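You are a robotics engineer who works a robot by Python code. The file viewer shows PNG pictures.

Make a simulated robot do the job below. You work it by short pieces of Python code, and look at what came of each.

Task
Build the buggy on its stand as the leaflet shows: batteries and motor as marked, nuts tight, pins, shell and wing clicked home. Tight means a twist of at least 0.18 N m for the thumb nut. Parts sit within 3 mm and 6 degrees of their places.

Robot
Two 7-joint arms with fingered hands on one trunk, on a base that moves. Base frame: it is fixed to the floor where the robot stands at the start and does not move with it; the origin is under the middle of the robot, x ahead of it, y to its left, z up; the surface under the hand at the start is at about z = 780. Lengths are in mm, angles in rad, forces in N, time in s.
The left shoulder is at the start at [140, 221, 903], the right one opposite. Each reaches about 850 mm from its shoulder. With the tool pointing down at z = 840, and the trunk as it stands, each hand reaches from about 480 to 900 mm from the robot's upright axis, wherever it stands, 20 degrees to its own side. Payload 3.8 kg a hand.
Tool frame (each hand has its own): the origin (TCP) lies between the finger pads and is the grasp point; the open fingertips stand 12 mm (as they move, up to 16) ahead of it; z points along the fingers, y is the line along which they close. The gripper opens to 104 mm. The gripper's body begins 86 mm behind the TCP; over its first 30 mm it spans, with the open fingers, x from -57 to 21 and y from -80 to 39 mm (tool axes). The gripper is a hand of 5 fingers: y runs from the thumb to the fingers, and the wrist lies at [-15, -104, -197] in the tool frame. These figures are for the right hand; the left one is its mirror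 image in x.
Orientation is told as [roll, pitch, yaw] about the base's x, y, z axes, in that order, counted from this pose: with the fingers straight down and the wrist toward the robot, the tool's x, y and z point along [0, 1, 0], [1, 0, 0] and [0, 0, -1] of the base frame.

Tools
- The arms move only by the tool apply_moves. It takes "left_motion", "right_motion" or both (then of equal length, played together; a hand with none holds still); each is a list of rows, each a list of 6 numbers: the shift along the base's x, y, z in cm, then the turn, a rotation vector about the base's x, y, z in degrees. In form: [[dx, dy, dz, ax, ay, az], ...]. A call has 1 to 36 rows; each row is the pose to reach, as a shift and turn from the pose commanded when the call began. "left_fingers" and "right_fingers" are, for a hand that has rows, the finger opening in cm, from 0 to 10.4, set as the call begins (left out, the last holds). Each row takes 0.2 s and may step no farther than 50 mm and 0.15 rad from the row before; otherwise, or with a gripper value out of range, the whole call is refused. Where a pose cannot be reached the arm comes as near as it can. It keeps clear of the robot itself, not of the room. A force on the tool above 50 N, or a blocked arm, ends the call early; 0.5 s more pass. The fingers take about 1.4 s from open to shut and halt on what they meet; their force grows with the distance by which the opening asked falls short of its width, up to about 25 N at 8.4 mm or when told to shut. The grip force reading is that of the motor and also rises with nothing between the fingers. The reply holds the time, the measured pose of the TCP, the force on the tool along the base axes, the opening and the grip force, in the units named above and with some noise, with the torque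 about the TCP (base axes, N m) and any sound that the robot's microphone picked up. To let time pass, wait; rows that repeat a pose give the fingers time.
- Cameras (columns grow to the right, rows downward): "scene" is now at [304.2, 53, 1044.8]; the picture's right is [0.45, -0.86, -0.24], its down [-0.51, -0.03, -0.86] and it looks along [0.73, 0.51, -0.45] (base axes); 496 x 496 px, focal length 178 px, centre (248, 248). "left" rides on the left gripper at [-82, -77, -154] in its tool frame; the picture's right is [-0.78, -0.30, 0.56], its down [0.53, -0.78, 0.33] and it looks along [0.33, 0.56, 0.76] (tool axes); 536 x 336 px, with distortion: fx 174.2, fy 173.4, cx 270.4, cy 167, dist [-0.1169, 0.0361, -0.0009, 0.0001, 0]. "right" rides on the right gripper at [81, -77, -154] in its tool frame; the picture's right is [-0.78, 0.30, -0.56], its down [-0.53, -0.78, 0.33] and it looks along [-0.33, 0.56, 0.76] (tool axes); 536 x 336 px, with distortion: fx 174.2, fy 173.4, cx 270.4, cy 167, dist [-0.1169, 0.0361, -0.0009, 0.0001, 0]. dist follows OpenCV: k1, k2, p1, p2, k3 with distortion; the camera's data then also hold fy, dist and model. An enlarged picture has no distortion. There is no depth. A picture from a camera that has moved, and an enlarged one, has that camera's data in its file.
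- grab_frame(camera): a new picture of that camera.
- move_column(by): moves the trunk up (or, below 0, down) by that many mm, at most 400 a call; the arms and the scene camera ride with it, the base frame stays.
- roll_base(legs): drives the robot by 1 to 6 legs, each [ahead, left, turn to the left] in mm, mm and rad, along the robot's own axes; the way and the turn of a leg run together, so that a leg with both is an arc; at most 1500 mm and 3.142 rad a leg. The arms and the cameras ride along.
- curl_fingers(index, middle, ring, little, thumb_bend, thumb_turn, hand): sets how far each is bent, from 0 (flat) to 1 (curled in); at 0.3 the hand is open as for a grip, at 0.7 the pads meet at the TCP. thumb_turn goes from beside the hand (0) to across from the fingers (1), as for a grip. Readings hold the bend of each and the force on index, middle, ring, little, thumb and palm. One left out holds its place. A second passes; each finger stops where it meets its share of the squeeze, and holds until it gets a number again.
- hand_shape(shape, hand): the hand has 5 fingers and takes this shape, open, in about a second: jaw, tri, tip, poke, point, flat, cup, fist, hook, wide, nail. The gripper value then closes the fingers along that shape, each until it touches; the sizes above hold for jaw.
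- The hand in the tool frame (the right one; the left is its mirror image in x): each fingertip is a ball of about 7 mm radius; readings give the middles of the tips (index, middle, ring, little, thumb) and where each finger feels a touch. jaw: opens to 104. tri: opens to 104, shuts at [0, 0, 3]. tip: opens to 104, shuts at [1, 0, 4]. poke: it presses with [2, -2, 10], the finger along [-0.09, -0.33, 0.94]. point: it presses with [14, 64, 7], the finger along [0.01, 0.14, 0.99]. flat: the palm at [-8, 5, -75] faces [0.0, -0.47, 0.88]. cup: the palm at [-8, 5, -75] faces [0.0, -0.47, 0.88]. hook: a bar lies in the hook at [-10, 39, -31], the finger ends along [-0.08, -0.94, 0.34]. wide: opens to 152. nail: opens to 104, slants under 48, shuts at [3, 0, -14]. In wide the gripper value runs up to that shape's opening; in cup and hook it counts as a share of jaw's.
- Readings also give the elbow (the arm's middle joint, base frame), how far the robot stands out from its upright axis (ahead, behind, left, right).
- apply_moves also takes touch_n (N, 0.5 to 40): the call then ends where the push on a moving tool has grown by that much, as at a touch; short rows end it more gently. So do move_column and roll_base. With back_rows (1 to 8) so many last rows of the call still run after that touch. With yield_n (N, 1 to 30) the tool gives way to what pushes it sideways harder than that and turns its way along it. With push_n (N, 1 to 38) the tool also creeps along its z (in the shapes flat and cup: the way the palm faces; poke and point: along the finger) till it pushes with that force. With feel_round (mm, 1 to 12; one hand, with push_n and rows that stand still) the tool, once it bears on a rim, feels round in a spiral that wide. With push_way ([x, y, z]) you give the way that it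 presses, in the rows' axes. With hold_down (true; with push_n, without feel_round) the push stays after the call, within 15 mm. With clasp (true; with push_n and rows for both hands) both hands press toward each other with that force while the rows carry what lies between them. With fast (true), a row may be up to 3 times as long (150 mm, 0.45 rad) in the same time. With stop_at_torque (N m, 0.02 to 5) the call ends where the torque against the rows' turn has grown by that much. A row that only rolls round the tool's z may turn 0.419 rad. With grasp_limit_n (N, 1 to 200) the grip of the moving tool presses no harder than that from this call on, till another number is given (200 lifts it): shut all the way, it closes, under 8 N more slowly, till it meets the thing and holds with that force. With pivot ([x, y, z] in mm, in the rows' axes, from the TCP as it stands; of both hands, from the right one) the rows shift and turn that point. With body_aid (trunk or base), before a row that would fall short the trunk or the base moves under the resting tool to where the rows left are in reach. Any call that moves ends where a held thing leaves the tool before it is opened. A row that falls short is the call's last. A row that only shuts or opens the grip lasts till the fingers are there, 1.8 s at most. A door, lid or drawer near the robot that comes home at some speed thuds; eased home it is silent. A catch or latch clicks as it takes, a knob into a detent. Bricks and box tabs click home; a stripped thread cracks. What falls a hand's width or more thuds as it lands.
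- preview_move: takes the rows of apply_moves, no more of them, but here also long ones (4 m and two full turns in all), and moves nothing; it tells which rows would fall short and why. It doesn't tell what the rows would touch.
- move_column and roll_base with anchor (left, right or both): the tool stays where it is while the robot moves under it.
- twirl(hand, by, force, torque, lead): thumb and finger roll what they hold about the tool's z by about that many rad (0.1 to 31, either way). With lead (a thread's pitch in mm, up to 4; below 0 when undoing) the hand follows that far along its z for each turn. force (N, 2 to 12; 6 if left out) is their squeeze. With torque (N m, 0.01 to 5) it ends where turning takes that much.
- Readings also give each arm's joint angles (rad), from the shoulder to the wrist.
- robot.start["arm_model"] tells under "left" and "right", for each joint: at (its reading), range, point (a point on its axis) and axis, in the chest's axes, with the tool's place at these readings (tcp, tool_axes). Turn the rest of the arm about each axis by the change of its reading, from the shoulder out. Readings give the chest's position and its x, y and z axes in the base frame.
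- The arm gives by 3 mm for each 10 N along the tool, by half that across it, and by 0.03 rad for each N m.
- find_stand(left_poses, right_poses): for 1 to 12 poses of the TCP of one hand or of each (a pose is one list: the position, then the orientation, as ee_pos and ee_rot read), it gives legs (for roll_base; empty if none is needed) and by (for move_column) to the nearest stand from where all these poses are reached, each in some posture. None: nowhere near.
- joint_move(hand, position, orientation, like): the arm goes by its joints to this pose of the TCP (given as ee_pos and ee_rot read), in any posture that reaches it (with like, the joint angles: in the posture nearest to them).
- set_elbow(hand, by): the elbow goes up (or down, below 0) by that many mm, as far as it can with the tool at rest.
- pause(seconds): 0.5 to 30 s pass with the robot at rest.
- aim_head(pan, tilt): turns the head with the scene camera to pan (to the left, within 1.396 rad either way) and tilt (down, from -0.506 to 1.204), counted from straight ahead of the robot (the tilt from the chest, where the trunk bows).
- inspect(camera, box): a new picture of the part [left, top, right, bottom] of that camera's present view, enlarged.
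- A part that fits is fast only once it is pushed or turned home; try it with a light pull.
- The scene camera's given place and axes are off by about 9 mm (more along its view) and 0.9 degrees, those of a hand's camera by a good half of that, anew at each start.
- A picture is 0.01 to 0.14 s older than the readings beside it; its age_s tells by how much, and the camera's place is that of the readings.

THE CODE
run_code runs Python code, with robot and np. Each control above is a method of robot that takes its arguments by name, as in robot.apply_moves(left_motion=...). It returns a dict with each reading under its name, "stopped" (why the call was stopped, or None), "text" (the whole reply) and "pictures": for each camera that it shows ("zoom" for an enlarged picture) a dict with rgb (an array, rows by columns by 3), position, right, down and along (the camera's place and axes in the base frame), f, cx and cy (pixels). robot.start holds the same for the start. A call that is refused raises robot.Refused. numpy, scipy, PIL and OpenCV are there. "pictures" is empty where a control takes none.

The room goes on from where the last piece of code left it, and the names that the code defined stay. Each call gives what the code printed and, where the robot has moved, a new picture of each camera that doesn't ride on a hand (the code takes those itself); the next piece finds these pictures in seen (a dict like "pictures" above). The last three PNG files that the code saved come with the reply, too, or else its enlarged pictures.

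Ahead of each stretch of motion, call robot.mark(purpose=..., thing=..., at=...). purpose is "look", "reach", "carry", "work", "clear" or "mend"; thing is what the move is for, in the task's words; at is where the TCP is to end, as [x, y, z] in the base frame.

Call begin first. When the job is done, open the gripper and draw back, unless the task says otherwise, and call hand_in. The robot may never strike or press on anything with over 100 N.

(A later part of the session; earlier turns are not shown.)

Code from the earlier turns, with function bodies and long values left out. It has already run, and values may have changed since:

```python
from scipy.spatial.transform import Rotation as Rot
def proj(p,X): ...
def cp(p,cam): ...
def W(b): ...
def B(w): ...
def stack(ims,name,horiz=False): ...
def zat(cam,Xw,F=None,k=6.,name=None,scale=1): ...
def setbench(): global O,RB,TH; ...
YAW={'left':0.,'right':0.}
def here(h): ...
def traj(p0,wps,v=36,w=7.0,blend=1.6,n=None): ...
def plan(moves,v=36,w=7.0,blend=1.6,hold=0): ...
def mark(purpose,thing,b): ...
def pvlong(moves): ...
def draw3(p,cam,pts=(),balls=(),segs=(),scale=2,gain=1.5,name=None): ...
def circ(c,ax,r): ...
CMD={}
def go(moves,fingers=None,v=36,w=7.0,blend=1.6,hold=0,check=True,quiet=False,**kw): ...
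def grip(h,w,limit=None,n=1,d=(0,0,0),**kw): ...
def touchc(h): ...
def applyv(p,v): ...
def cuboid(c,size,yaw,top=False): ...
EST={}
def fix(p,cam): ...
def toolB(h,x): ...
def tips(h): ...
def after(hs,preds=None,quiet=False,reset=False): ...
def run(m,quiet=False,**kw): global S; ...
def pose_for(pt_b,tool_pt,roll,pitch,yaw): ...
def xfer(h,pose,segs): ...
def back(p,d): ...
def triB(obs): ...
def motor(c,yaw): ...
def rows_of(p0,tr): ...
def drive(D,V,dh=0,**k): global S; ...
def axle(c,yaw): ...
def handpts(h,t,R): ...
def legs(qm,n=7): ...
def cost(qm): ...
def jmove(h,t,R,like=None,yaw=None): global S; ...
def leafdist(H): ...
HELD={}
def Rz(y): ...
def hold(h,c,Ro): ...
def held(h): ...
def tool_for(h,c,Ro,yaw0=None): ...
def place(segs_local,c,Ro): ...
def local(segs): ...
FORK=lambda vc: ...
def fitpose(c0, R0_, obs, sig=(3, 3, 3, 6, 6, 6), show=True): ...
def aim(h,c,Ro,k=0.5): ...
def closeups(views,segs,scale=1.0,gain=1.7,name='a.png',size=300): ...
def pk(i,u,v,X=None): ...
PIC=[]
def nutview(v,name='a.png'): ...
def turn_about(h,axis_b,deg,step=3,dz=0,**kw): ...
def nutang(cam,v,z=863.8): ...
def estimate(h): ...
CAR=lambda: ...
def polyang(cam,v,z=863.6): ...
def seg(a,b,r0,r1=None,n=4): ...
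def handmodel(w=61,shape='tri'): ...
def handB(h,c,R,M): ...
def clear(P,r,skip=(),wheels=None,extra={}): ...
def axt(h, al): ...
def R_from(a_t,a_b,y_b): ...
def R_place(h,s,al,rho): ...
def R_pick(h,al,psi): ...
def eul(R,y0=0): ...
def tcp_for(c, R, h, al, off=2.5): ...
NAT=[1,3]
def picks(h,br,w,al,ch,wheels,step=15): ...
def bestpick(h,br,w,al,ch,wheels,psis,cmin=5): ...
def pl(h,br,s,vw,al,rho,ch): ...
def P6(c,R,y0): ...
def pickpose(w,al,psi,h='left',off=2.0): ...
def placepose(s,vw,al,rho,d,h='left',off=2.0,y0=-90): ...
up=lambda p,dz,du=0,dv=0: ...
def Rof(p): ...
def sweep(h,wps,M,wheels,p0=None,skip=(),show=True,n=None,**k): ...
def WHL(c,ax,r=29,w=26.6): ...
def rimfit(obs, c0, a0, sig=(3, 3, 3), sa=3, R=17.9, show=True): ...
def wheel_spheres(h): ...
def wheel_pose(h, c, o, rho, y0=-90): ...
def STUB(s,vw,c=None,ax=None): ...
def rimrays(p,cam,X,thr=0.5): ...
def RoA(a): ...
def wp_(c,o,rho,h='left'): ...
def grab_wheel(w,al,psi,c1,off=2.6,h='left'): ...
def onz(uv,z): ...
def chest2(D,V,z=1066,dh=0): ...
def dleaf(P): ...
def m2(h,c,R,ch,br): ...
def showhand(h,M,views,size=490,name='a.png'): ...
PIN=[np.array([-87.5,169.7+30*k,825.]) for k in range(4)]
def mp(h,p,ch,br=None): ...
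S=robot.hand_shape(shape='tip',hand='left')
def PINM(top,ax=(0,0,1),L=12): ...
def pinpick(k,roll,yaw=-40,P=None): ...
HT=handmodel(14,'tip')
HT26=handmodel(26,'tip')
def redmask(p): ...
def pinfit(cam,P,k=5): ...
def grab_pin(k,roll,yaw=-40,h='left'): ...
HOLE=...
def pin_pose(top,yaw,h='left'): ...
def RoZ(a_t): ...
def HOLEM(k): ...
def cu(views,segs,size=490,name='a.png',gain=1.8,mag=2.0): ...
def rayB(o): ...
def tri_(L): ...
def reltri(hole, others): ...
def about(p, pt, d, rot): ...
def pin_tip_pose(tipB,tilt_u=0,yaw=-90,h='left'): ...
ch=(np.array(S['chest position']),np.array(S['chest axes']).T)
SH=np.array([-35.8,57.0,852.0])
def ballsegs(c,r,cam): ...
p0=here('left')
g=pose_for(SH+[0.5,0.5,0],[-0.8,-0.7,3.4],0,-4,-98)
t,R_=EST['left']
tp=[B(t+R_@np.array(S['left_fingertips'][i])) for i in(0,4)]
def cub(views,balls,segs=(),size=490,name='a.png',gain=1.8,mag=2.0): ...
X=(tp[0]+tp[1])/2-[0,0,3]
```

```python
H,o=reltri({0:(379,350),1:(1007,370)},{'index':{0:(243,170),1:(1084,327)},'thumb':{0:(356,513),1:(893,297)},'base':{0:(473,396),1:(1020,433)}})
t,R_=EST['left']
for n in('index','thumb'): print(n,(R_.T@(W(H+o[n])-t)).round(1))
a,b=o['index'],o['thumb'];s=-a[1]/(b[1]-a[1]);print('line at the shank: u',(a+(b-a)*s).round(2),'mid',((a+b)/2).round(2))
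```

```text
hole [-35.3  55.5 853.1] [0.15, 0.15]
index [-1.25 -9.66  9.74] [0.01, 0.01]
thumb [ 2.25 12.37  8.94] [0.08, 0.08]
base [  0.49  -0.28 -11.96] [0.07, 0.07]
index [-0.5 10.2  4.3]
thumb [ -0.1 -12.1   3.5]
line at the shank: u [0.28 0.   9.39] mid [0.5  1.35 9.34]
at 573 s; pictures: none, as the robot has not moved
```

```python
go({'left':[up(here('left'),-11.6,-0.5,-1.2)]},v=3,touch_n=3.5,blend=0.8)
BL=lambda w:[np.array([-0.5,w/2+6.5,4.3]),np.array([-0.1,-w/2-8.4,3.5])]
tp=[toolB('left',x) for x in BL(7.4)]
X=(tp[0]+tp[1])/2
cub([('left',X,6),('scene',X,12)],[(tp[0],7),(tp[1],7.5)],size=660,mag=2.2)
```

```text
t 574.3 stopped=None
 left B[-36.6, 56.5, 855.1] F[0.7, 0.1, -0.3] T[-0.04, 0.01, 0.01] w7.5 g0.0 ff[0.1, 0.0, 0.0, 0.0, 0.0] q[0.9, 0.6, -0.7, 1.6, 1.5, -1.5, -1.1]
  cmd left [-35.1, 55.6, 854.9, -0.0, -4.2, -97.9] est-cmd [-0.3, 0.4, 0.3] tips [-1.6, 11.2, 3.4] [-1.0, -12.2, 2.6]
at 574 s; pictures: scene, a.png
```

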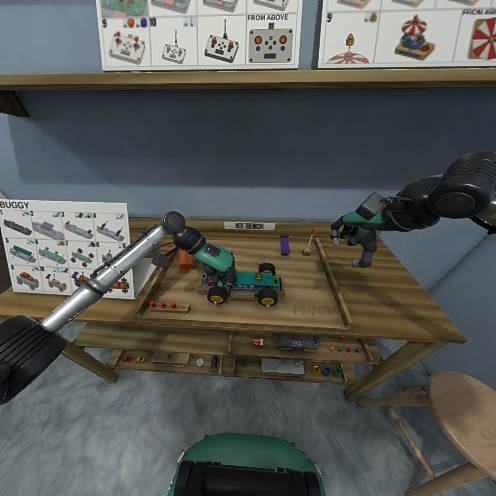

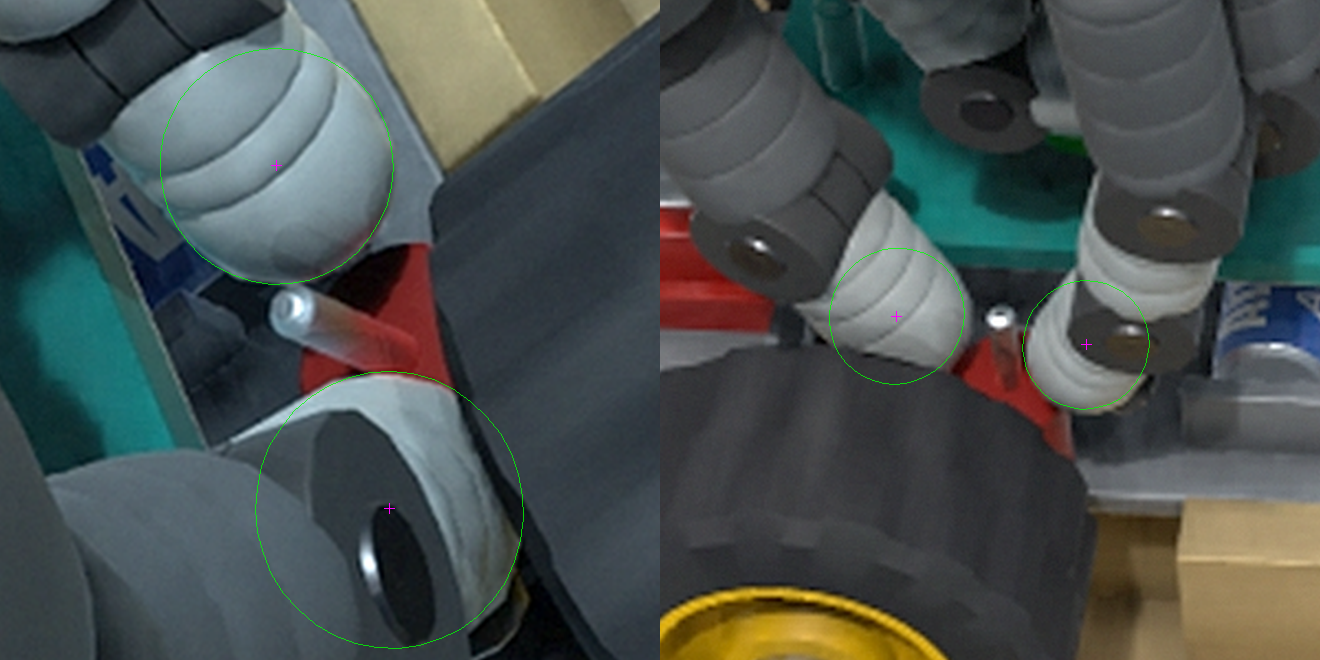

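```python
H,o=reltri({0:(290,313),1:(1001,319)},{'index':{0:(276,166),1:(1089,348)},'thumb':{0:(389,510),1:(902,320)},'base':{0:(398,357),1:(1015,385)}})
a,b=o['index'],o['thumb'];s=-a[1]/(b[1]-a[1]);print('line at the shank: u',(a+(b-a)*s).round(2),'mid',((a+b)/2).round(2))
```

```text
hole [-35.   55.4 853. ] [0.37, 0.37]
index [ -2.26 -10.01  -1.92] [0.25, 0.25]
thumb [ 1.43 11.9  -3.25] [0.28, 0.28]
base [  0.12  -0.44 -12.07] [0.1, 0.1]
line at the shank: u [-0.57  0.   -2.52] mid [-0.41  0.95 -2.58]
at 574 s; pictures: none, as the robot has not moved
```

```python
grip('left',1.0,limit=4,n=3,d=(0.3,-0.7,0))
print(S['left_fingertips'],S.get('left_touch'))
cub([('left',X,6),('scene',X,12)],[],size=660,mag=2.2)
```

```text
t 575.8 stopped=None
 left B[-34.0, 54.6, 855.7] F[0.0, 0.0, 0.3] T[-0.02, -0.01, -0.01] w0.0 g2.9 ff[3.4, 0.0, 0.0, 0.1, 3.6] q[0.9, 0.6, -0.7, 1.6, 1.5, -1.5, -1.1]
 left_mean force: [-0.14, 0.01, -0.24] | left_touch: [[0.4, 2.1, 3.7], -, -, -, [-0.8, -1.2, 3.4]] | right_mean force: [0.1, 0.11, 0.25]
  cmd left [-35.1, 54.9, 855.1, -0.0, -4.2, -97.9] est-cmd [0.5, -0.1, 0.1] tips [-1.5, 6.9, 5.2] [0.3, -6.8, 3.3]
[[-1.5, 6.9, 5.2], [8.2, -3.4, -54.3], [25.6, -5.8, -61.5], [36.6, -7.4, -66.6], [0.3, -6.8, 3.3]] [[0.4, 2.1, 3.7], None, None, None, [-0.8, -1.2, 3.4]]
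at 576 s; pictures: scene, a.png
```

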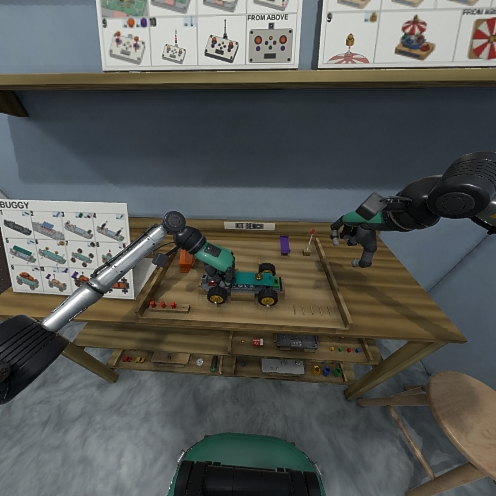

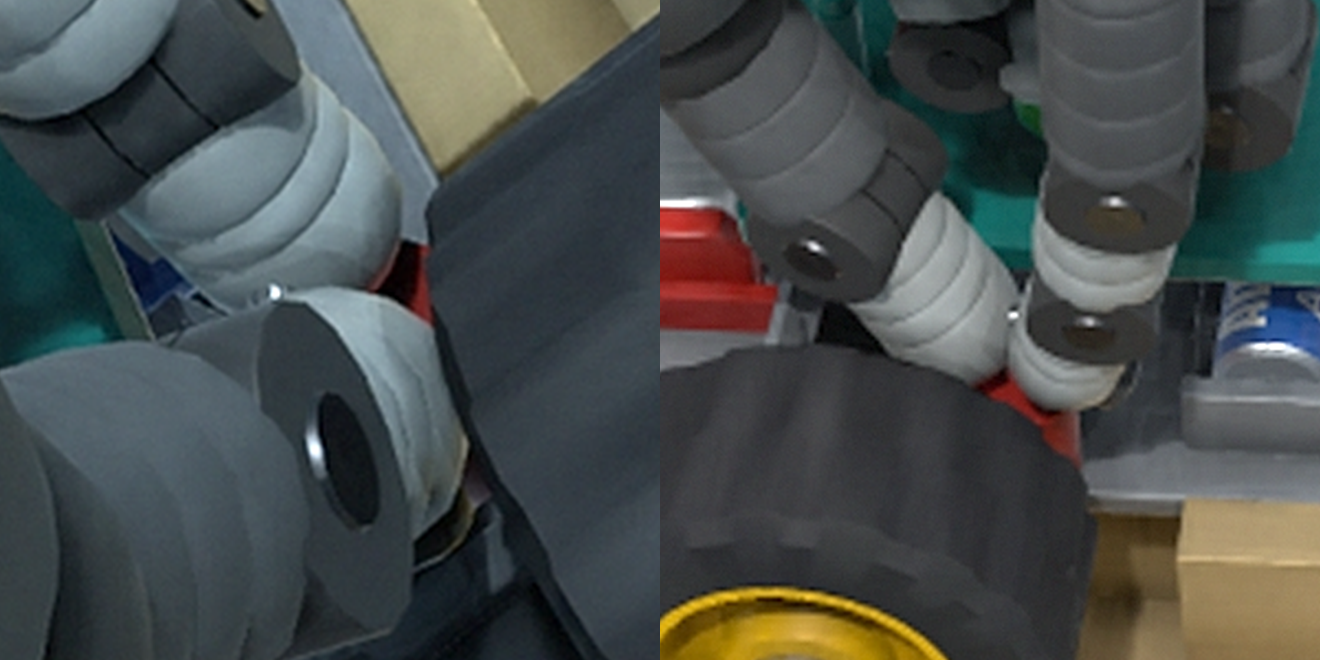

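```python
c=toolB('left',[-0.2,0.3,1.7])+[0,0,-28.7];hold('left',c,RoA([0.001,0,-1.]))
def Rtool_for(a_t,a_b,yhint):
    yt=np.array([0,1.,0])-a_t*a_t[1];yt/=np.linalg.norm(yt);a_b=np.array(a_b,float);yb=np.array(yhint,float);yb-=a_b*(a_b@yb);yb/=np.linalg.norm(yb)
    return np.array([a_b,yb,np.cross(a_b,yb)]).T@np.array([a_t,yt,np.cross(a_t,yt)])
TOP=np.array([112,-10,945.])
RL=Rtool_for(HELD['left'][1][:,2],[0,-1,0],[np.cos(np.radians(25)),0,-np.sin(np.radians(25))]);gl=P6(TOP-RL@HELD['left'][0],RL,0)
gr=pose_for(TOP+[0,5.8,0],[0.3,-0.3,3.8],87,-20,0);print(gl.round(1),gr.round(1))
p0=here('left');wl=[up(p0,42),np.r_[30,45,930,-20,3,-72],np.r_[100,25,945,-62,17,-28],gl];wr=[np.r_[40,-170,985,35,-8,10],np.r_[105,-90,950,75,-17,2],back(gr,28)]
sweep('left',wl[1:],HT,[],p0=wl[0]);sweep('right',wr,HT26,[])
pvlong({'left':wl});pvlong({'right':wr+[gr,back(gr,40),np.r_[90,-75,930,45,-10,-40],np.r_[76,-75,890,3,0,-90],np.r_[76,-75,853,3,0,-90]]})
print(len(plan({'left':wl,'right':wr},v=30,w=7.5)['left_motion']))
```

```text
[111.5  20.4 945.  -88.1  24.9   4.8] [112.3  -8.  945.   87.  -20.    0. ]
least clearance (21.8, 'pegs', 18, [-34.0, 55.0, 897.0, -0.0, -4.0, -98.0])
least clearance (42.4, 'wallR', 55, [112.0, -36.0, 946.0, 87.0, -20.0, 0.0])
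9 ['every row is in reach']
14 ['right hand would fall short: row 4, 5, 6, 7, 9, 10, 11, 12, 13, 14 (row 4: joint 7 at its end (1 is at the shoulder); short by 21.0 mm and 0.122 rad; another posture of the arm reaches the last pose; with body_aid the robot looks for a place from which the rows are in reach)']
23
at 576 s; pictures: scene
```

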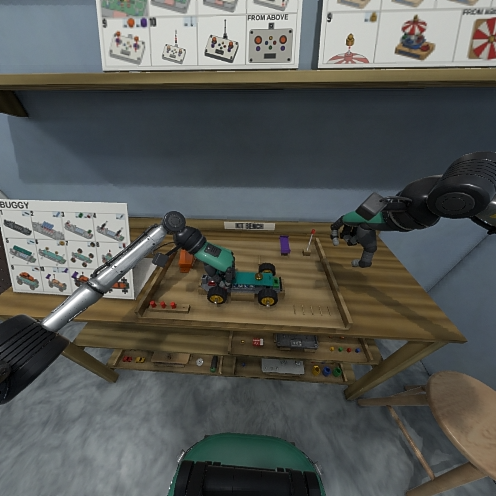

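```python
def short(moves):
    P0={h:here(h) for h in moves};out={}
    for h in moves: out[h+'_motion']=rows_of(P0[h],traj(P0[h],moves[h],v=120,w=22,blend=0.5))
    t=robot.preview_move(**out)['text'].split('\n')[0];return 'ok' if 'every row' in t else t[23:110]
def Rdir(yaw,elev,spin): # tool z toward azimuth yaw (from +u, ccw), elev down; spin 0: thumb toward the robot side / natural
    z=np.array([np.cos(np.radians(yaw))*np.cos(np.radians(elev)),np.sin(np.radians(yaw))*np.cos(np.radians(elev)),-np.sin(np.radians(elev))])
    y=np.cross(z,[0,0,1.]);y/=np.linalg.norm(y);y=Rot.from_rotvec(np.radians(spin)*z).apply(y);return np.array([np.cross(y,z),y,z]).T
for az in(90,70,50):
  for el in(0,20):
    row=[]
    for sp in(-60,-30,0,30,60,90):
        R=Rdir(az,el,sp);e=eul(R,az-90);g=np.r_[TOP,e];m=m2('right',TOP,R,ch,[0,2])
        row.append('%d:%.1f q7 %.1f %s'%(sp,m[0],m[2][6] if m[2] is not None else 9,short({'right':[g]})[:2]))
    print(az,el,' | '.join(row))
for az in(-90,-110,-130):
  for el in(0,-20):
    print('L',az,el,['%d:%.1f'%(sp,m2('left',TOP,Rdir(az,el,sp+180),ch,NAT)[0]) for sp in(-60,-30,0,30,60)])
```

```text
solution.py:74: UserWarning: Gimbal lock detected. Setting third angle to zero since it is not possible to uniquely determine all angles.
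90 0 -60:-1.0 q7 9.0 ok | -30:0.9 q7 1.7 ok | 0:0.9 q7 2.0 ok | 30:1.0 q7 -2.0 ok | 60:1.0 q7 -1.6 ok | 90:0.8 q7 -1.4 ok
90 20 -60:0.8 q7 1.4 ok | -30:1.0 q7 1.9 ho | 0:0.7 q7 2.3 ok | 30:1.0 q7 -1.5 ok | 60:0.9 q7 -1.2 ok | 90:0.7 q7 -1.1 ok
70 0 -60:0.8 q7 0.8 ok | -30:0.9 q7 0.8 ok | 0:0.7 q7 0.6 ok | 30:0.3 q7 -1.3 ok | 60:0.9 q7 -0.4 ok | 90:1.0 q7 -0.8 ok
70 20 -60:1.0 q7 0.8 ok | -30:0.8 q7 0.2 ok | 0:0.2 q7 -1.9 ok | 30:0.4 q7 -0.4 ok | 60:1.0 q7 -0.5 ok | 90:0.9 q7 -0.5 ok
50 0 -60:0.8 q7 0.2 ok | -30:0.9 q7 0.2 ok | 0:0.5 q7 -0.3 ho | 30:-0.1 q7 -0.6 ho | 60:0.2 q7 0.3 ok | 90:0.9 q7 0.2 ok
50 20 -60:1.0 q7 -0.3 ok | -30:0.4 q7 -0.7 ho | 0:-0.0 q7 -1.2 ho | 30:0.3 q7 0.5 ok | 60:0.8 q7 0.2 ok | 90:0.9 q7 0.1 ok
L -90 0 ['-60:1.0', '-30:1.0', '0:0.8', '30:0.7', '60:0.2']
L -90 -20 ['-60:0.8', '-30:0.8', '0:0.8', '30:0.7', '60:-1.0']
L -110 0 ['-60:0.6', '-30:0.8', '0:0.7', '30:-1.0', '60:-1.0']
L -110 -20 ['-60:-1.0', '-30:0.6', '0:0.4', '30:-1.0', '60:-1.0']
L -130 0 ['-60:-1.0', '-30:-1.0', '0:-1.0', '30:-1.0', '60:-1.0']
L -130 -20 ['-60:-1.0', '-30:-1.0', '0:-1.0', '30:-1.0', '60:-1.0']
at 576 s; pictures: scene
```

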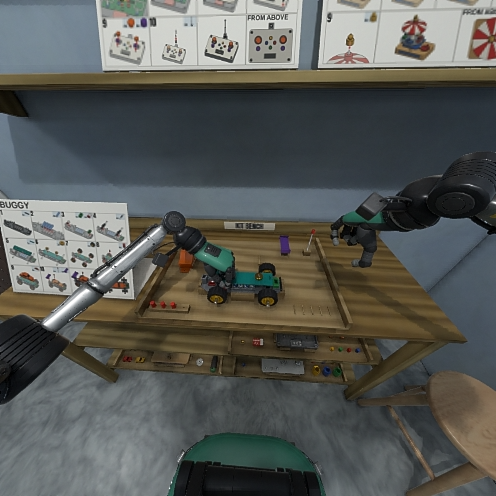

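```python
RL=Rtool_for(HELD['left'][1][:,2],[0,-1,0],[np.cos(np.radians(-10)),0,-np.sin(np.radians(-10))]);gl=P6(TOP-RL@HELD['left'][0],RL,0)
gr=pose_for(TOP+[0,5.8,0],[0.3,-0.3,3.8],87,42,0);print(gl.round(1),gr.round(1))
p0=here('left');wl=[up(p0,42),np.r_[30,45,935,-20,-5,-72],np.r_[100,25,947,-62,-9,-28],gl];wr=[np.r_[40,-170,985,30,15,8],np.r_[105,-90,950,72,36,1],back(gr,28)]
sweep('left',wl[1:],HT,[],p0=wl[0]);sweep('right',wr,HT26,[])
print(short({'left':wl}),short({'right':wr+[gr,back(gr,40),np.r_[90,-75,930,45,22,-42],np.r_[76,-75,890,3,0,-90],np.r_[76,-75,853,3,0,-90]]}))
m=plan({'left':wl,'right':wr},v=30,w=7.5);print(len(m['left_motion']),robot.preview_move(**m)['text'].split('\n')[0])
```

```text
[111.6  20.4 944.7 -90.9 -10.    4.4] [112.2  -8.  944.7  87.   42.    0. ]
least clearance (21.8, 'pegs', 18, [-34.0, 55.0, 897.0, -0.0, -4.0, -98.0])
least clearance (41.8, 'FR', 38, [113.0, -36.0, 946.0, 87.0, 42.0, 0.0])
ok ok
20 every row is in reach
at 576 s; pictures: scene
```

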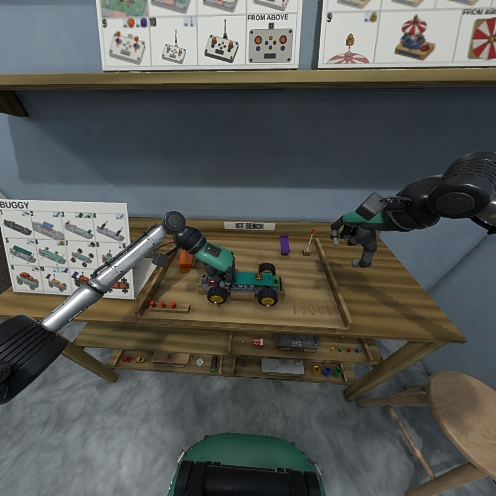

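```python
S=robot.hand_shape(shape='tip',hand='right');after(['right'],quiet=True)
p0=here('left');mark('mend','pin',gl)
go({'left':[up(p0,6,1.0),up(p0,42,1.2)]},v=11,blend=1.0)
c,Ro=held('left');print(S['left_fingertips'])
cu([('left',c+[0,0,16],5),('scene',c+[0,0,16],12),('right',c+[0,0,16],6)],PINM(c,Ro[:,2],10.7),mag=1.5)
```

```text
t 579.3 stopped=None
 left B[-34.2, 54.7, 896.7] F[-0.1, -0.4, -0.8] T[-0.03, 0.01, -0.01] w0.0 g3.0 ff[3.8, 0.0, 0.0, 0.0, 3.7] q[1.0, 0.6, -0.7, 1.6, 1.6, -1.6, -1.0]
 left_touch: [[-0.4, 1.4, 4.0], -, -, -, [0.7, -1.1, 3.9]]
  cmd left [-34.0, 54.8, 897.2, -0.0, -4.3, -97.9] est-cmd [-0.1, 0.1, -0.3] tips [-1.1, 6.0, 5.0] [0.3, -6.8, 3.3]
[[-1.1, 6.0, 5.0], [7.7, -4.1, -53.2], [25.2, -5.9, -60.9], [36.6, -7.4, -66.6], [0.3, -6.8, 3.3]]
at 581 s; pictures: scene, a.png
```

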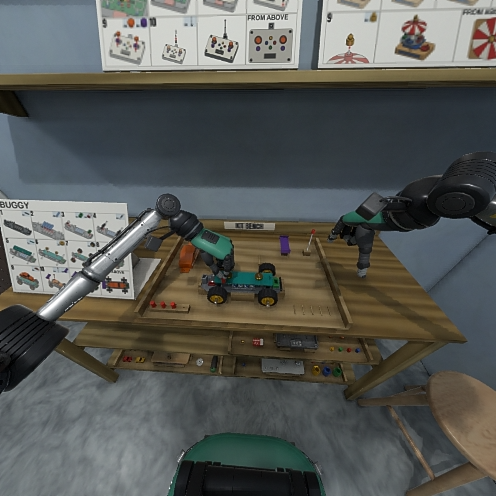

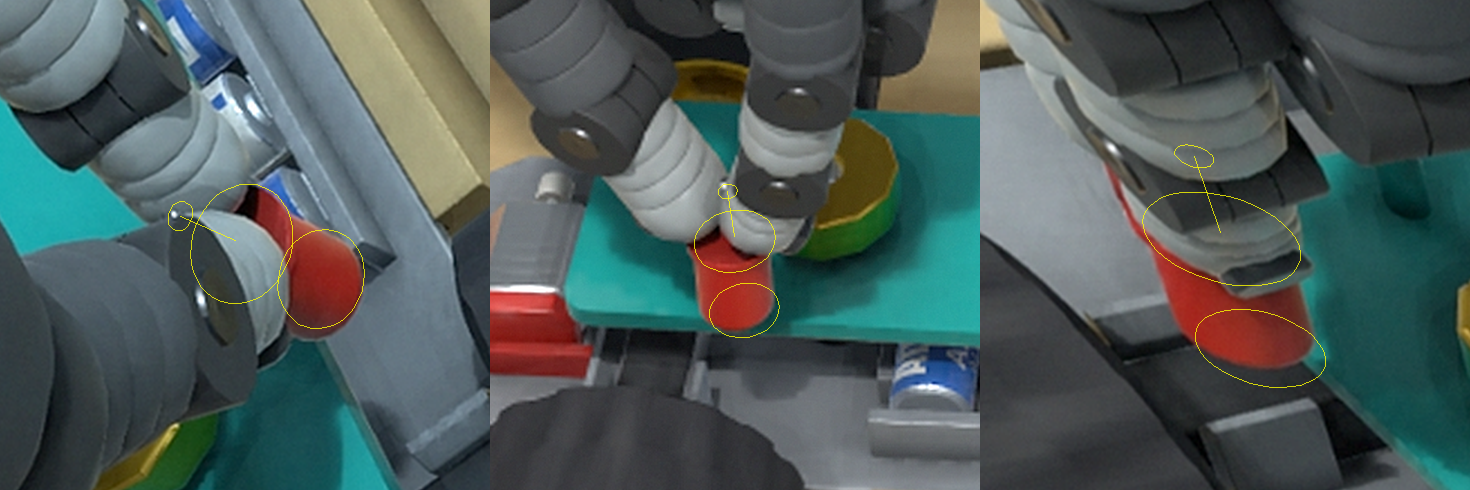

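```python
go({'left':wl[1:],'right':wr},fingers={'right':24},v=30,w=7.5)
c,Ro=held('left');print(S['left_fingertips'][0],S['left_fingertips'][4],S['right_fingertips'][0],S['right_fingertips'][4])
X=c+[0,2,0];cu([('left',X,5),('scene',X,12),('right',X,5)],[],mag=1.8)
```

```text
t 587.1 stopped=None
 left B[113.0, 22.8, 943.8] F[-0.6, -0.1, -0.7] T[0.0, 0.01, 0.0] w0.0 g3.2 ff[3.5, 0.0, 0.0, 0.0, 3.3] q[0.6, 0.2, -0.2, 1.3, 1.9, -0.7, -0.1]
 right B[115.0, -37.1, 945.2] F[0.0, 0.2, 0.6] T[-0.04, 0.03, -0.02] w24.0 g0.1 ff[0.0, 0.0, 0.0, 0.0, 0.0] q[0.9, 0.4, -0.7, 1.3, -1.7, 0.9, -1.8]
 left_touch: [[0.3, 2.1, 4.7], -, -, -, [0.5, -1.2, 4.5]]
  cmd left [111.7, 20.5, 944.8, -90.9, -10.0, 4.4] est-cmd [0.8, 0.6, -0.2] tips [-0.4, 6.6, 4.0] [0.3, -6.8, 3.3]
  cmd right [113.2, -36.0, 945.8, 86.9, 42.0, -0.1] est-cmd [1.1, -0.8, -0.2] tips [-0.1, 18.3, 3.9] [-0.9, -19.9, 2.9]
[-0.4, 6.6, 4.0] [0.3, -6.8, 3.3] [-0.1, 18.3, 3.9] [-0.9, -19.9, 2.9]
at 587 s; pictures: scene, a.png
```

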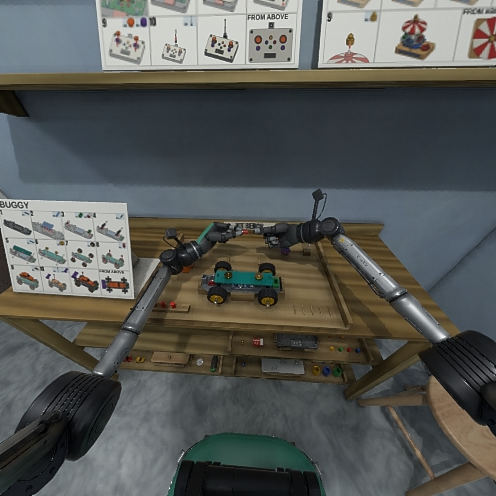

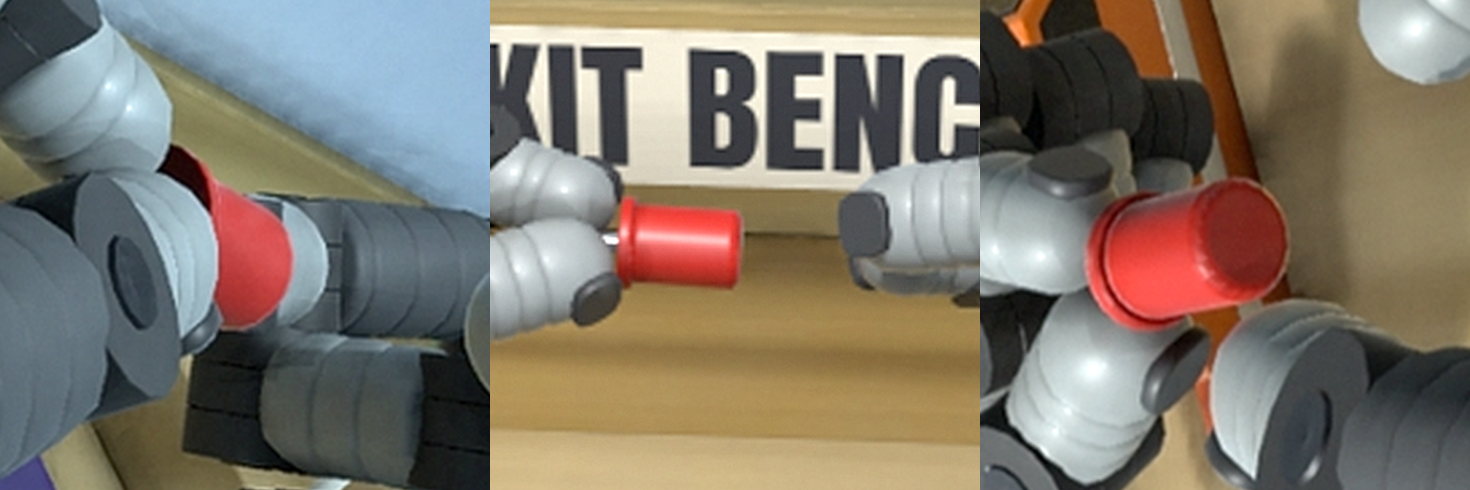

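```python
H,o=reltri({2:(1238,240),1:(737,250)},{'fl':{2:(1146,260),1:(627,244)}})
oo,d=rayB(pk(2,1238,240));Hr=oo+d*((H-oo)@d)
ax=-o['fl']/np.linalg.norm(o['fl']);print(Hr.round(1),ax.round(3))
RR=Rtool_for(np.array([0.03,0,-1.])/np.hypot(.03,1),ax,Rof(here('right'))[:,1]);T=P6(Hr-ax*6.0-RR@[0.4,-0.8,3.7],RR,0);T[:3]-=(EST['right'][0]-CMD['right'][0])@RB
print(T.round(1));mark('mend','pin',T)
go({'right':[T]},v=10,blend=1.0)
tpr=[toolB('right',x) for x in([0.3,18.3,4.0],[-0.2,-19.9,3.0])];X=(tpr[0]+tpr[1])/2
cub([('right',X,5),('scene',X,12),('left',X,5)],[(tpr[0],7),(tpr[1],7.5)],size=560,mag=1.7)
```

```text
hole [113.3  -7.5 943.7] [0.18, 0.18]
fl [ 0.41 16.65  0.24] [0.04, 0.04]
[113.2  -7.6 943.6] [-0.025 -1.    -0.014]
[112.4  -4.5 942.8  92.8  42.   -0.7]
t 588.6 stopped=None
 right B[111.7, -6.2, 943.1] F[-0.2, 0.2, 0.7] T[-0.03, -0.0, 0.02] w24.0 g0.2 ff[0.0, 0.0, 0.0, 0.1, 0.1] q[0.9, 0.4, -0.7, 1.4, -1.8, 0.8, -1.7]
 left_touch: [[-0.5, 1.9, 3.8], -, -, -, [1.0, -0.8, 4.3]]
  cmd right [112.5, -4.5, 942.8, 92.9, 42.0, -0.7] est-cmd [-0.2, -1.6, 0.1] tips [-0.1, 18.3, 3.9] [-0.9, -19.9, 2.9]
at 589 s; pictures: scene, a.png
```

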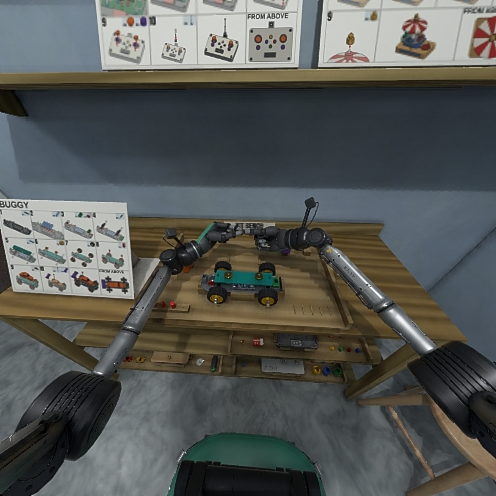

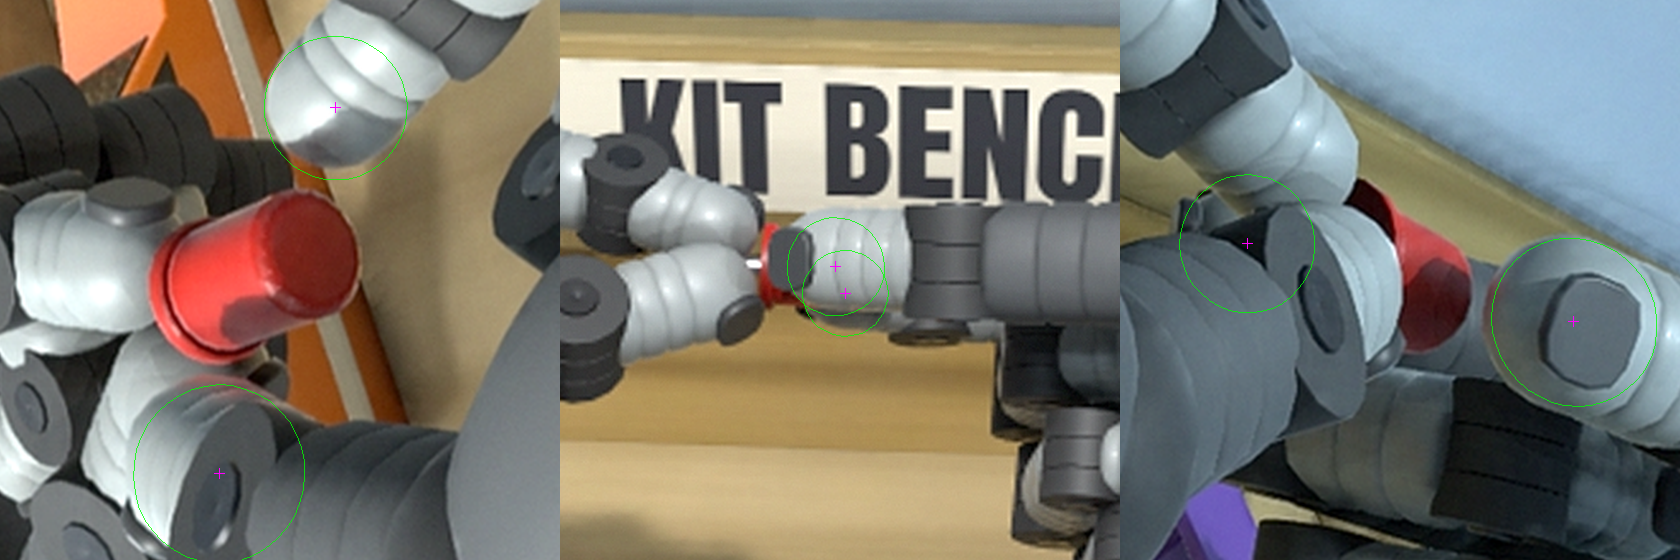

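```python
H,o=reltri({0:(213,290),1:(771,264)},{'index':{0:(335,97),1:(842,287)},'thumb':{0:(218,461),1:(833,259)}})
Rr=RB.T@EST['right'][1];a,b=o['index'],o['thumb'];mid=(a+b)/2;s=mid@ax;off=mid-ax*s
print('along',s.round(1),'offset of pinch centre in tool',(Rr.T@off).round(2),'balls in tool',[(Rr.T@(H+x-B(EST['right'][0]))).round(1) for x in(a,b)])
oo,d=rayB(pk(0,311,252));print('top',(oo+d*((H+ax*17-oo)@d)-H).round(1))
```

```text
hole [113.8   8.4 944.7] [0.45, 0.45]
index [ 13.84 -10.29 -13.72] [0.02, 0.02]
thumb [-15.03 -11.07  11.62] [0.03, 0.03]
along 10.7 offset of pinch centre in tool [-0.88  0.36 -0.03] balls in tool [array([ 1. , 19.4,  4.5]), array([  0.7, -19. ,   3.4])]
top [ -0.6 -17.4  -0.9]
at 589 s; pictures: none, as the robot has not moved
```

```python
grip('right',0,limit=3.5,n=4,d=Rr@[0.85,-0.3,0])
print(S['right_fingertips'][0],S['right_fingertips'][4],S.get('right_touch'),S['left_finger forces'])
cub([('right',X,5),('scene',X,12),('left',X,5)],[],size=490,mag=1.7)
```

```text
t 590.3 stopped=None
 right B[113.6, -5.1, 943.7] F[0.3, -0.5, 0.2] T[0.01, 0.01, -0.01] w0.1 g3.1 ff[5.3, 0.1, 0.0, 0.1, 4.9] q[0.9, 0.4, -0.7, 1.4, -1.8, 0.8, -1.7]
 left_mean force: [-0.17, 0.5, 0.22] | left_touch: [[-0.5, 2.5, 4.2], -, -, -, [1.7, -0.6, 3.5]] | right_mean force: [0.53, -0.18, -0.03] | right_touch: [[-0.5, 6.7, 5.0], -, -, -, [-1.2, -5.1, 4.0]]
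  cmd right [113.0, -4.5, 943.6, 92.9, 42.0, -0.7] est-cmd [0.2, -0.8, 0.1] tips [0.3, 10.9, 4.9] [-0.6, -11.2, 4.1]
[0.3, 10.9, 4.9] [-0.6, -11.2, 4.1] [[-0.5, 6.7, 5.0], None, None, None, [-1.2, -5.1, 4.0]] [3.7, 0.0, 0.0, 0.0, 3.9, 0.1]
at 590 s; pictures: scene, a.png
```

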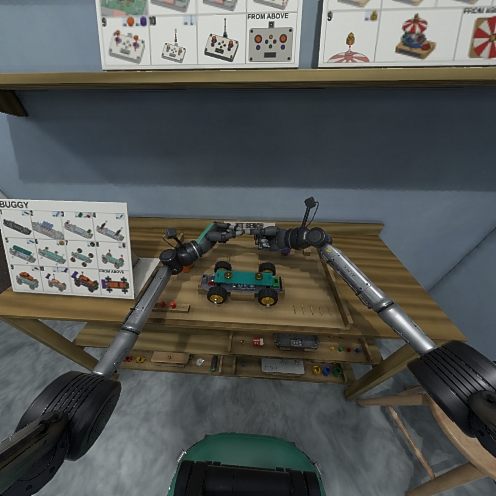

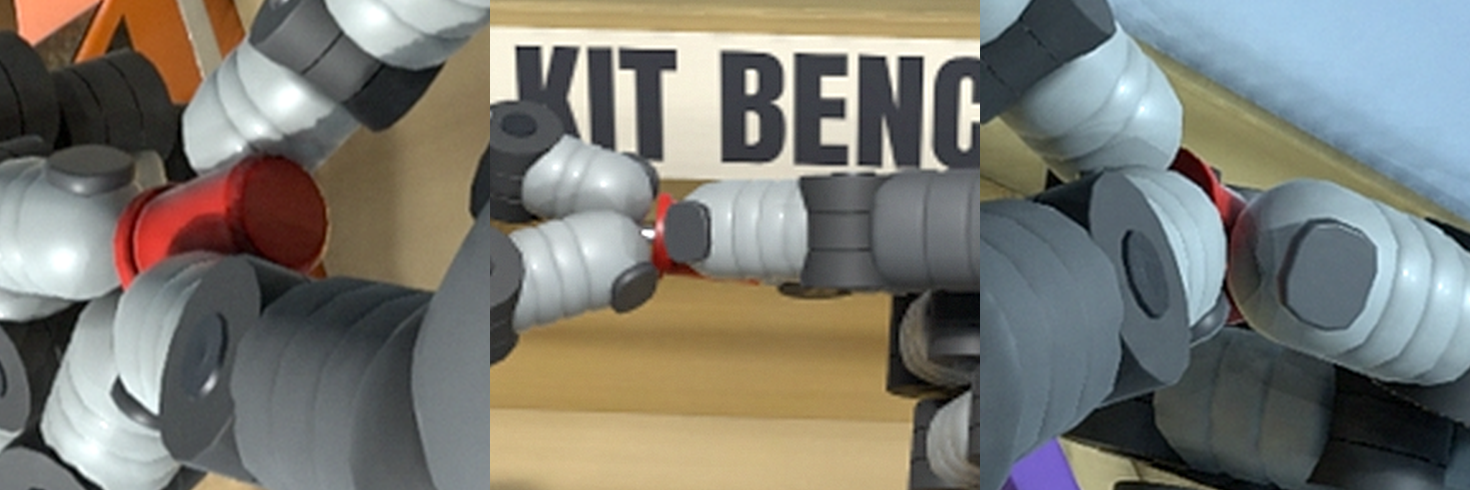

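```python
hold('right',toolB('right',[0.7,0.2,4.2])+ax*6.3,RoA(ax))
hovR=pin_tip_pose(HOLE['FR']+[1.5,0,9],2,-90,'right');print(hovR.round(1))
pl_,pr_=here('left'),here('right');pp=pinpick(1,-8,P=PIN[1]+[0.7,1.3,0])
wl=[back(pl_,40),np.r_[30,150,935,-45,-5,-15],up(pp,60)];wr=[back(pr_,22),np.r_[98,-70,928,45,22,-42],up(hovR,32,2),hovR]
sweep('left',wl,HT26,[]);sweep('right',wr[:-1],HT,[])
m=plan({'left':wl,'right':wr},v=30,w=7.5)
for k in m: m[k]=[[0.0]*6]*2+m[k]
print(len(m['left_motion']),robot.preview_move(**m)['text'].split('\n')[0])
mark('carry','pin',pin_tip_pose(HOLE['FR']-[0,0,10],0,-90,'right'))
YAW['left']=wl[-1][5];YAW['right']=-90
run(m,left_fingers=2.4)
c,Ro=held('right');X=HOLE['FR']+[1,0,14]
cu([('right',X,6),('scene',X+[0,0,15],12)],HOLEM('FR'),mag=2.2,size=660)
```

```text
[ 74.6 -74.6 871.9  -0.2   0.  -90. ]
least clearance (-34.5, 'leaf', 55, [32.0, 146.0, 934.0, -47.0, -5.0, -14.0])
least clearance (30.2, 'FR', 40, [113.0, -13.0, 943.0, 93.0, 42.0, -1.0])
21 every row is in reach
t 595.7 stopped=None
 left B[-84.6, 202.4, 882.8] F[-0.5, -0.4, -0.5] T[0.01, 0.01, 0.0] w24.8 g0.0 ff[0.1, 0.1, 0.0, 0.0, 0.1] q[0.3, 1.2, -0.2, 2.1, 1.5, -1.1, -0.1]
 right B[73.1, -74.5, 872.4] F[-0.1, 0.0, -0.5] T[0.04, -0.03, -0.01] w0.0 g3.5 ff[5.1, 0.1, 0.1, 0.0, 5.1] q[1.6, -0.2, -1.6, 0.6, -2.1, 1.9, -0.9]
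 right_touch: [[0.4, 6.1, 5.9], -, -, -, [-0.9, -6.0, 3.7]]
  cmd left [-86.0, 201.9, 882.5, -8.0, -0.0, -40.1] est-cmd [0.9, 0.2, -0.4] tips [-0.6, 19.7, 3.8] [-0.6, -19.7, 3.1]
  cmd right [74.7, -74.6, 871.8, -0.2, 0.1, -90.0] est-cmd [-0.4, -0.6, 0.1] tips [0.3, 10.9, 4.9] [-0.6, -11.2, 4.1]
at 596 s; pictures: scene, a.png
```

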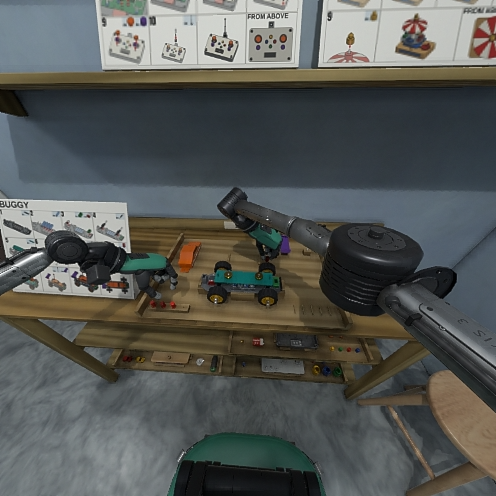

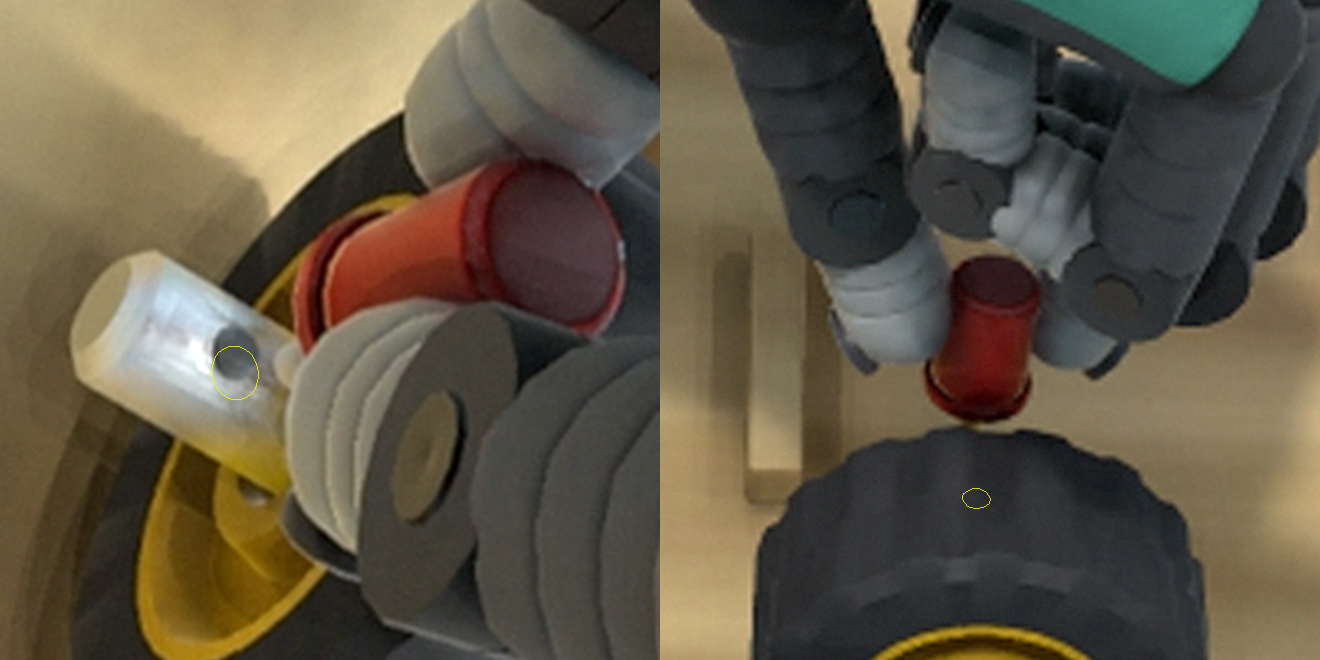

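```python
def on_plane(o,k,val):
    oo,d=rayB(o);return oo+d*(val-oo[k])/d[k]
T_,r=tri_([rayB(pk(0,548,246)),rayB(pk(1,995,283))]);print('top',T_.round(1),r)
F_,r=tri_([rayB(pk(0,362,297)),rayB(pk(1,978,385))]);print('flange',F_.round(1),r)
print('held',held('right')[0].round(1))
for z in(845,846,847): print('tip at z',z,on_plane(pk(0,297,362),2,z).round(1),on_plane(pk(1,971,432),2,z).round(1))
print('hole',on_plane(pk(0,233,353),2,836.3).round(1))
e=[on_plane(pk(1,x,620),0,45) for x in(753,1204)];print('wheel edges',np.round(e,1),np.mean(e,0).round(1))
```

```text
top [ 73.8 -75.4 873.9] [0.63, 0.63]
flange [ 75.  -74.7 855.2] [0.91, 0.91]
held [ 75.2 -75.4 874. ]
tip at z 845 [ 73. -74. 845.] [ 76.4 -73.7 845. ]
tip at z 846 [ 73.5 -73.6 846. ] [ 75.3 -73.6 846. ]
tip at z 847 [ 73.9 -73.2 847. ] [ 74.3 -73.5 847. ]
hole [ 73.7 -75.9 836.3]
wheel edges [[  45.   -46.   841.3]
 [  45.  -101.9  844.6]] [ 45. -74. 843.]
at 596 s; pictures: none, as the robot has not moved
```

```python
tip=np.array([73.1,-74.3,845.3]);T=about(here('right'),tip,[0.6,-1.6,-7.0],[-3,0,0])
go({'right':[T]},v=4,blend=0.8,touch_n=3.5)
X=HOLE['FR']+[1,0,10];cu([('right',X,6),('scene',X+[0,0,15],12)],[],mag=2.2,size=660)
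```

```text
t 596.7 stopped=None
 right B[75.8, -74.9, 864.6] F[0.2, -0.1, -0.4] T[-0.01, -0.01, -0.03] w0.0 g3.4 ff[5.0, 0.0, 0.0, 0.1, 4.8] q[1.6, -0.3, -1.6, 0.5, -2.1, 1.9, -0.9]
 right_touch: [[0.0, 5.8, 4.6], -, -, -, [-0.9, -5.7, 4.2]]
  cmd right [75.3, -74.9, 864.7, -0.3, -2.9, -89.9] est-cmd [0.2, -0.1, -0.2] tips [0.3, 10.9, 4.9] [-0.6, -11.2, 4.1]
at 597 s; pictures: scene, a.png
```

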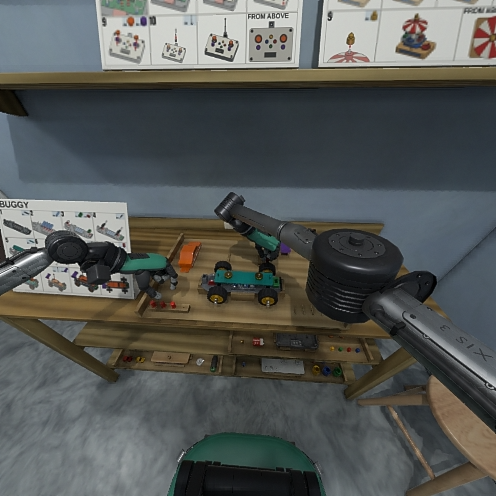

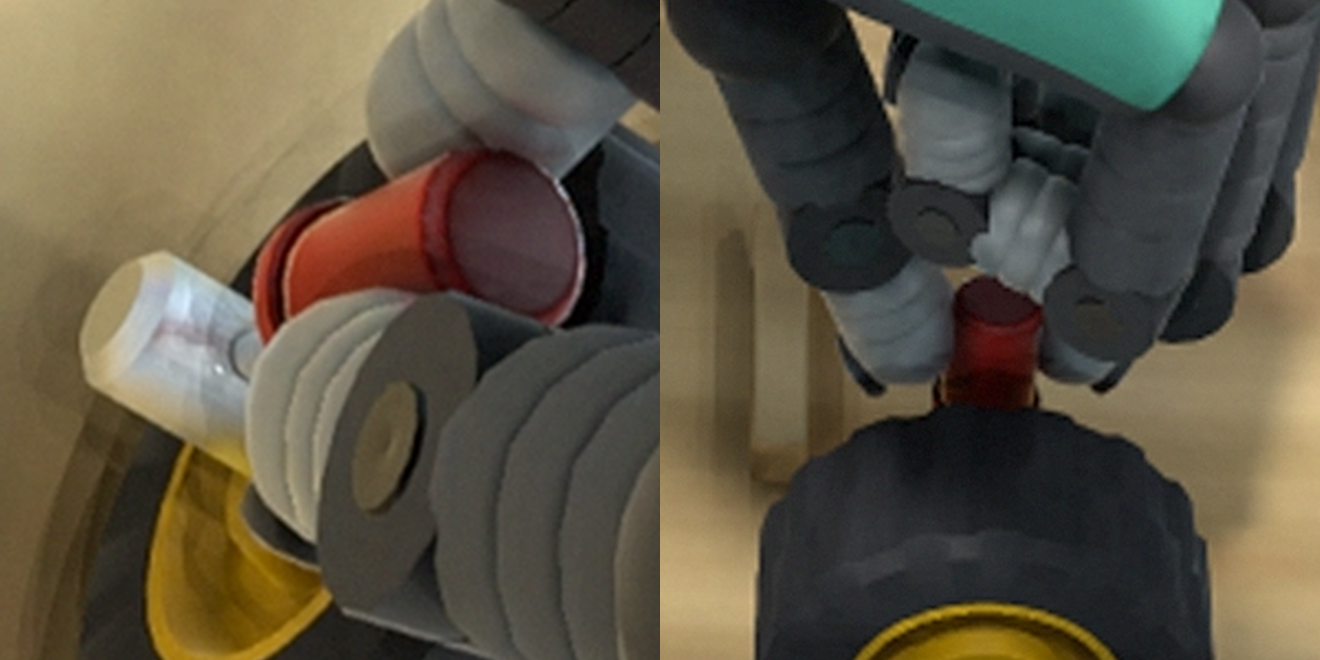

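```python
e=[on_plane(pk(1,x,610),0,45) for x in(757,1213)];wv=np.mean(e,0)[1]
print('wheel v',wv.round(1),'flange',on_plane(pk(1,987,400),0,74).round(1),'top',on_plane(pk(1,999,303),0,74.5).round(1))
print('hole',on_plane(pk(0,251,354),2,836.3).round(1),[on_plane(pk(0,255,355),2,z).round(1) for z in(837,838,839)])
go({'right':[up(here('right'),-9.5,-0.3,-0.2)]},v=1.6,blend=0.6,touch_n=2.6)
cu([('right',X,6),('scene',X+[0,0,15],12)],[],mag=2.2,size=660)
```

```text
wheel v -74.6 flange [ 74.  -75.1 849. ] top [ 74.5 -75.5 865.6]
hole [ 74.  -75.5 836.3] [array([ 74. , -75.2, 837. ]), array([ 74.5, -74.7, 838. ]), array([ 75. , -74.3, 839. ])]
t 598.5 stopped=stopped in row 6 (right hand): the force on the tool changed by as much as was asked; the commanded pose now lies on the row's line, as far along as the tool got
 right B[75.4, -74.4, 859.1] F[0.3, -1.1, 0.7] T[-0.02, -0.03, 0.0] w0.0 g3.0 ff[5.2, 0.1, 0.0, 0.1, 5.0] q[1.6, -0.3, -1.6, 0.4, -2.1, 1.9, -0.9]
 right_touch: [[-0.4, 6.9, 5.4], -, -, -, [-1.2, -5.2, 3.4]] | stopped in row 6 (right hand): the force on the tool changed by as much as was asked; the commanded pose now lies on the row's line, as far along as the tool got
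  cmd right [75.1, -75.1, 859.5, -0.3, -2.9, -89.9] est-cmd [0.3, 0.2, -0.1] tips [0.3, 10.9, 4.9] [-0.6, -11.2, 4.1]
at 598 s; pictures: scene, a.png
```

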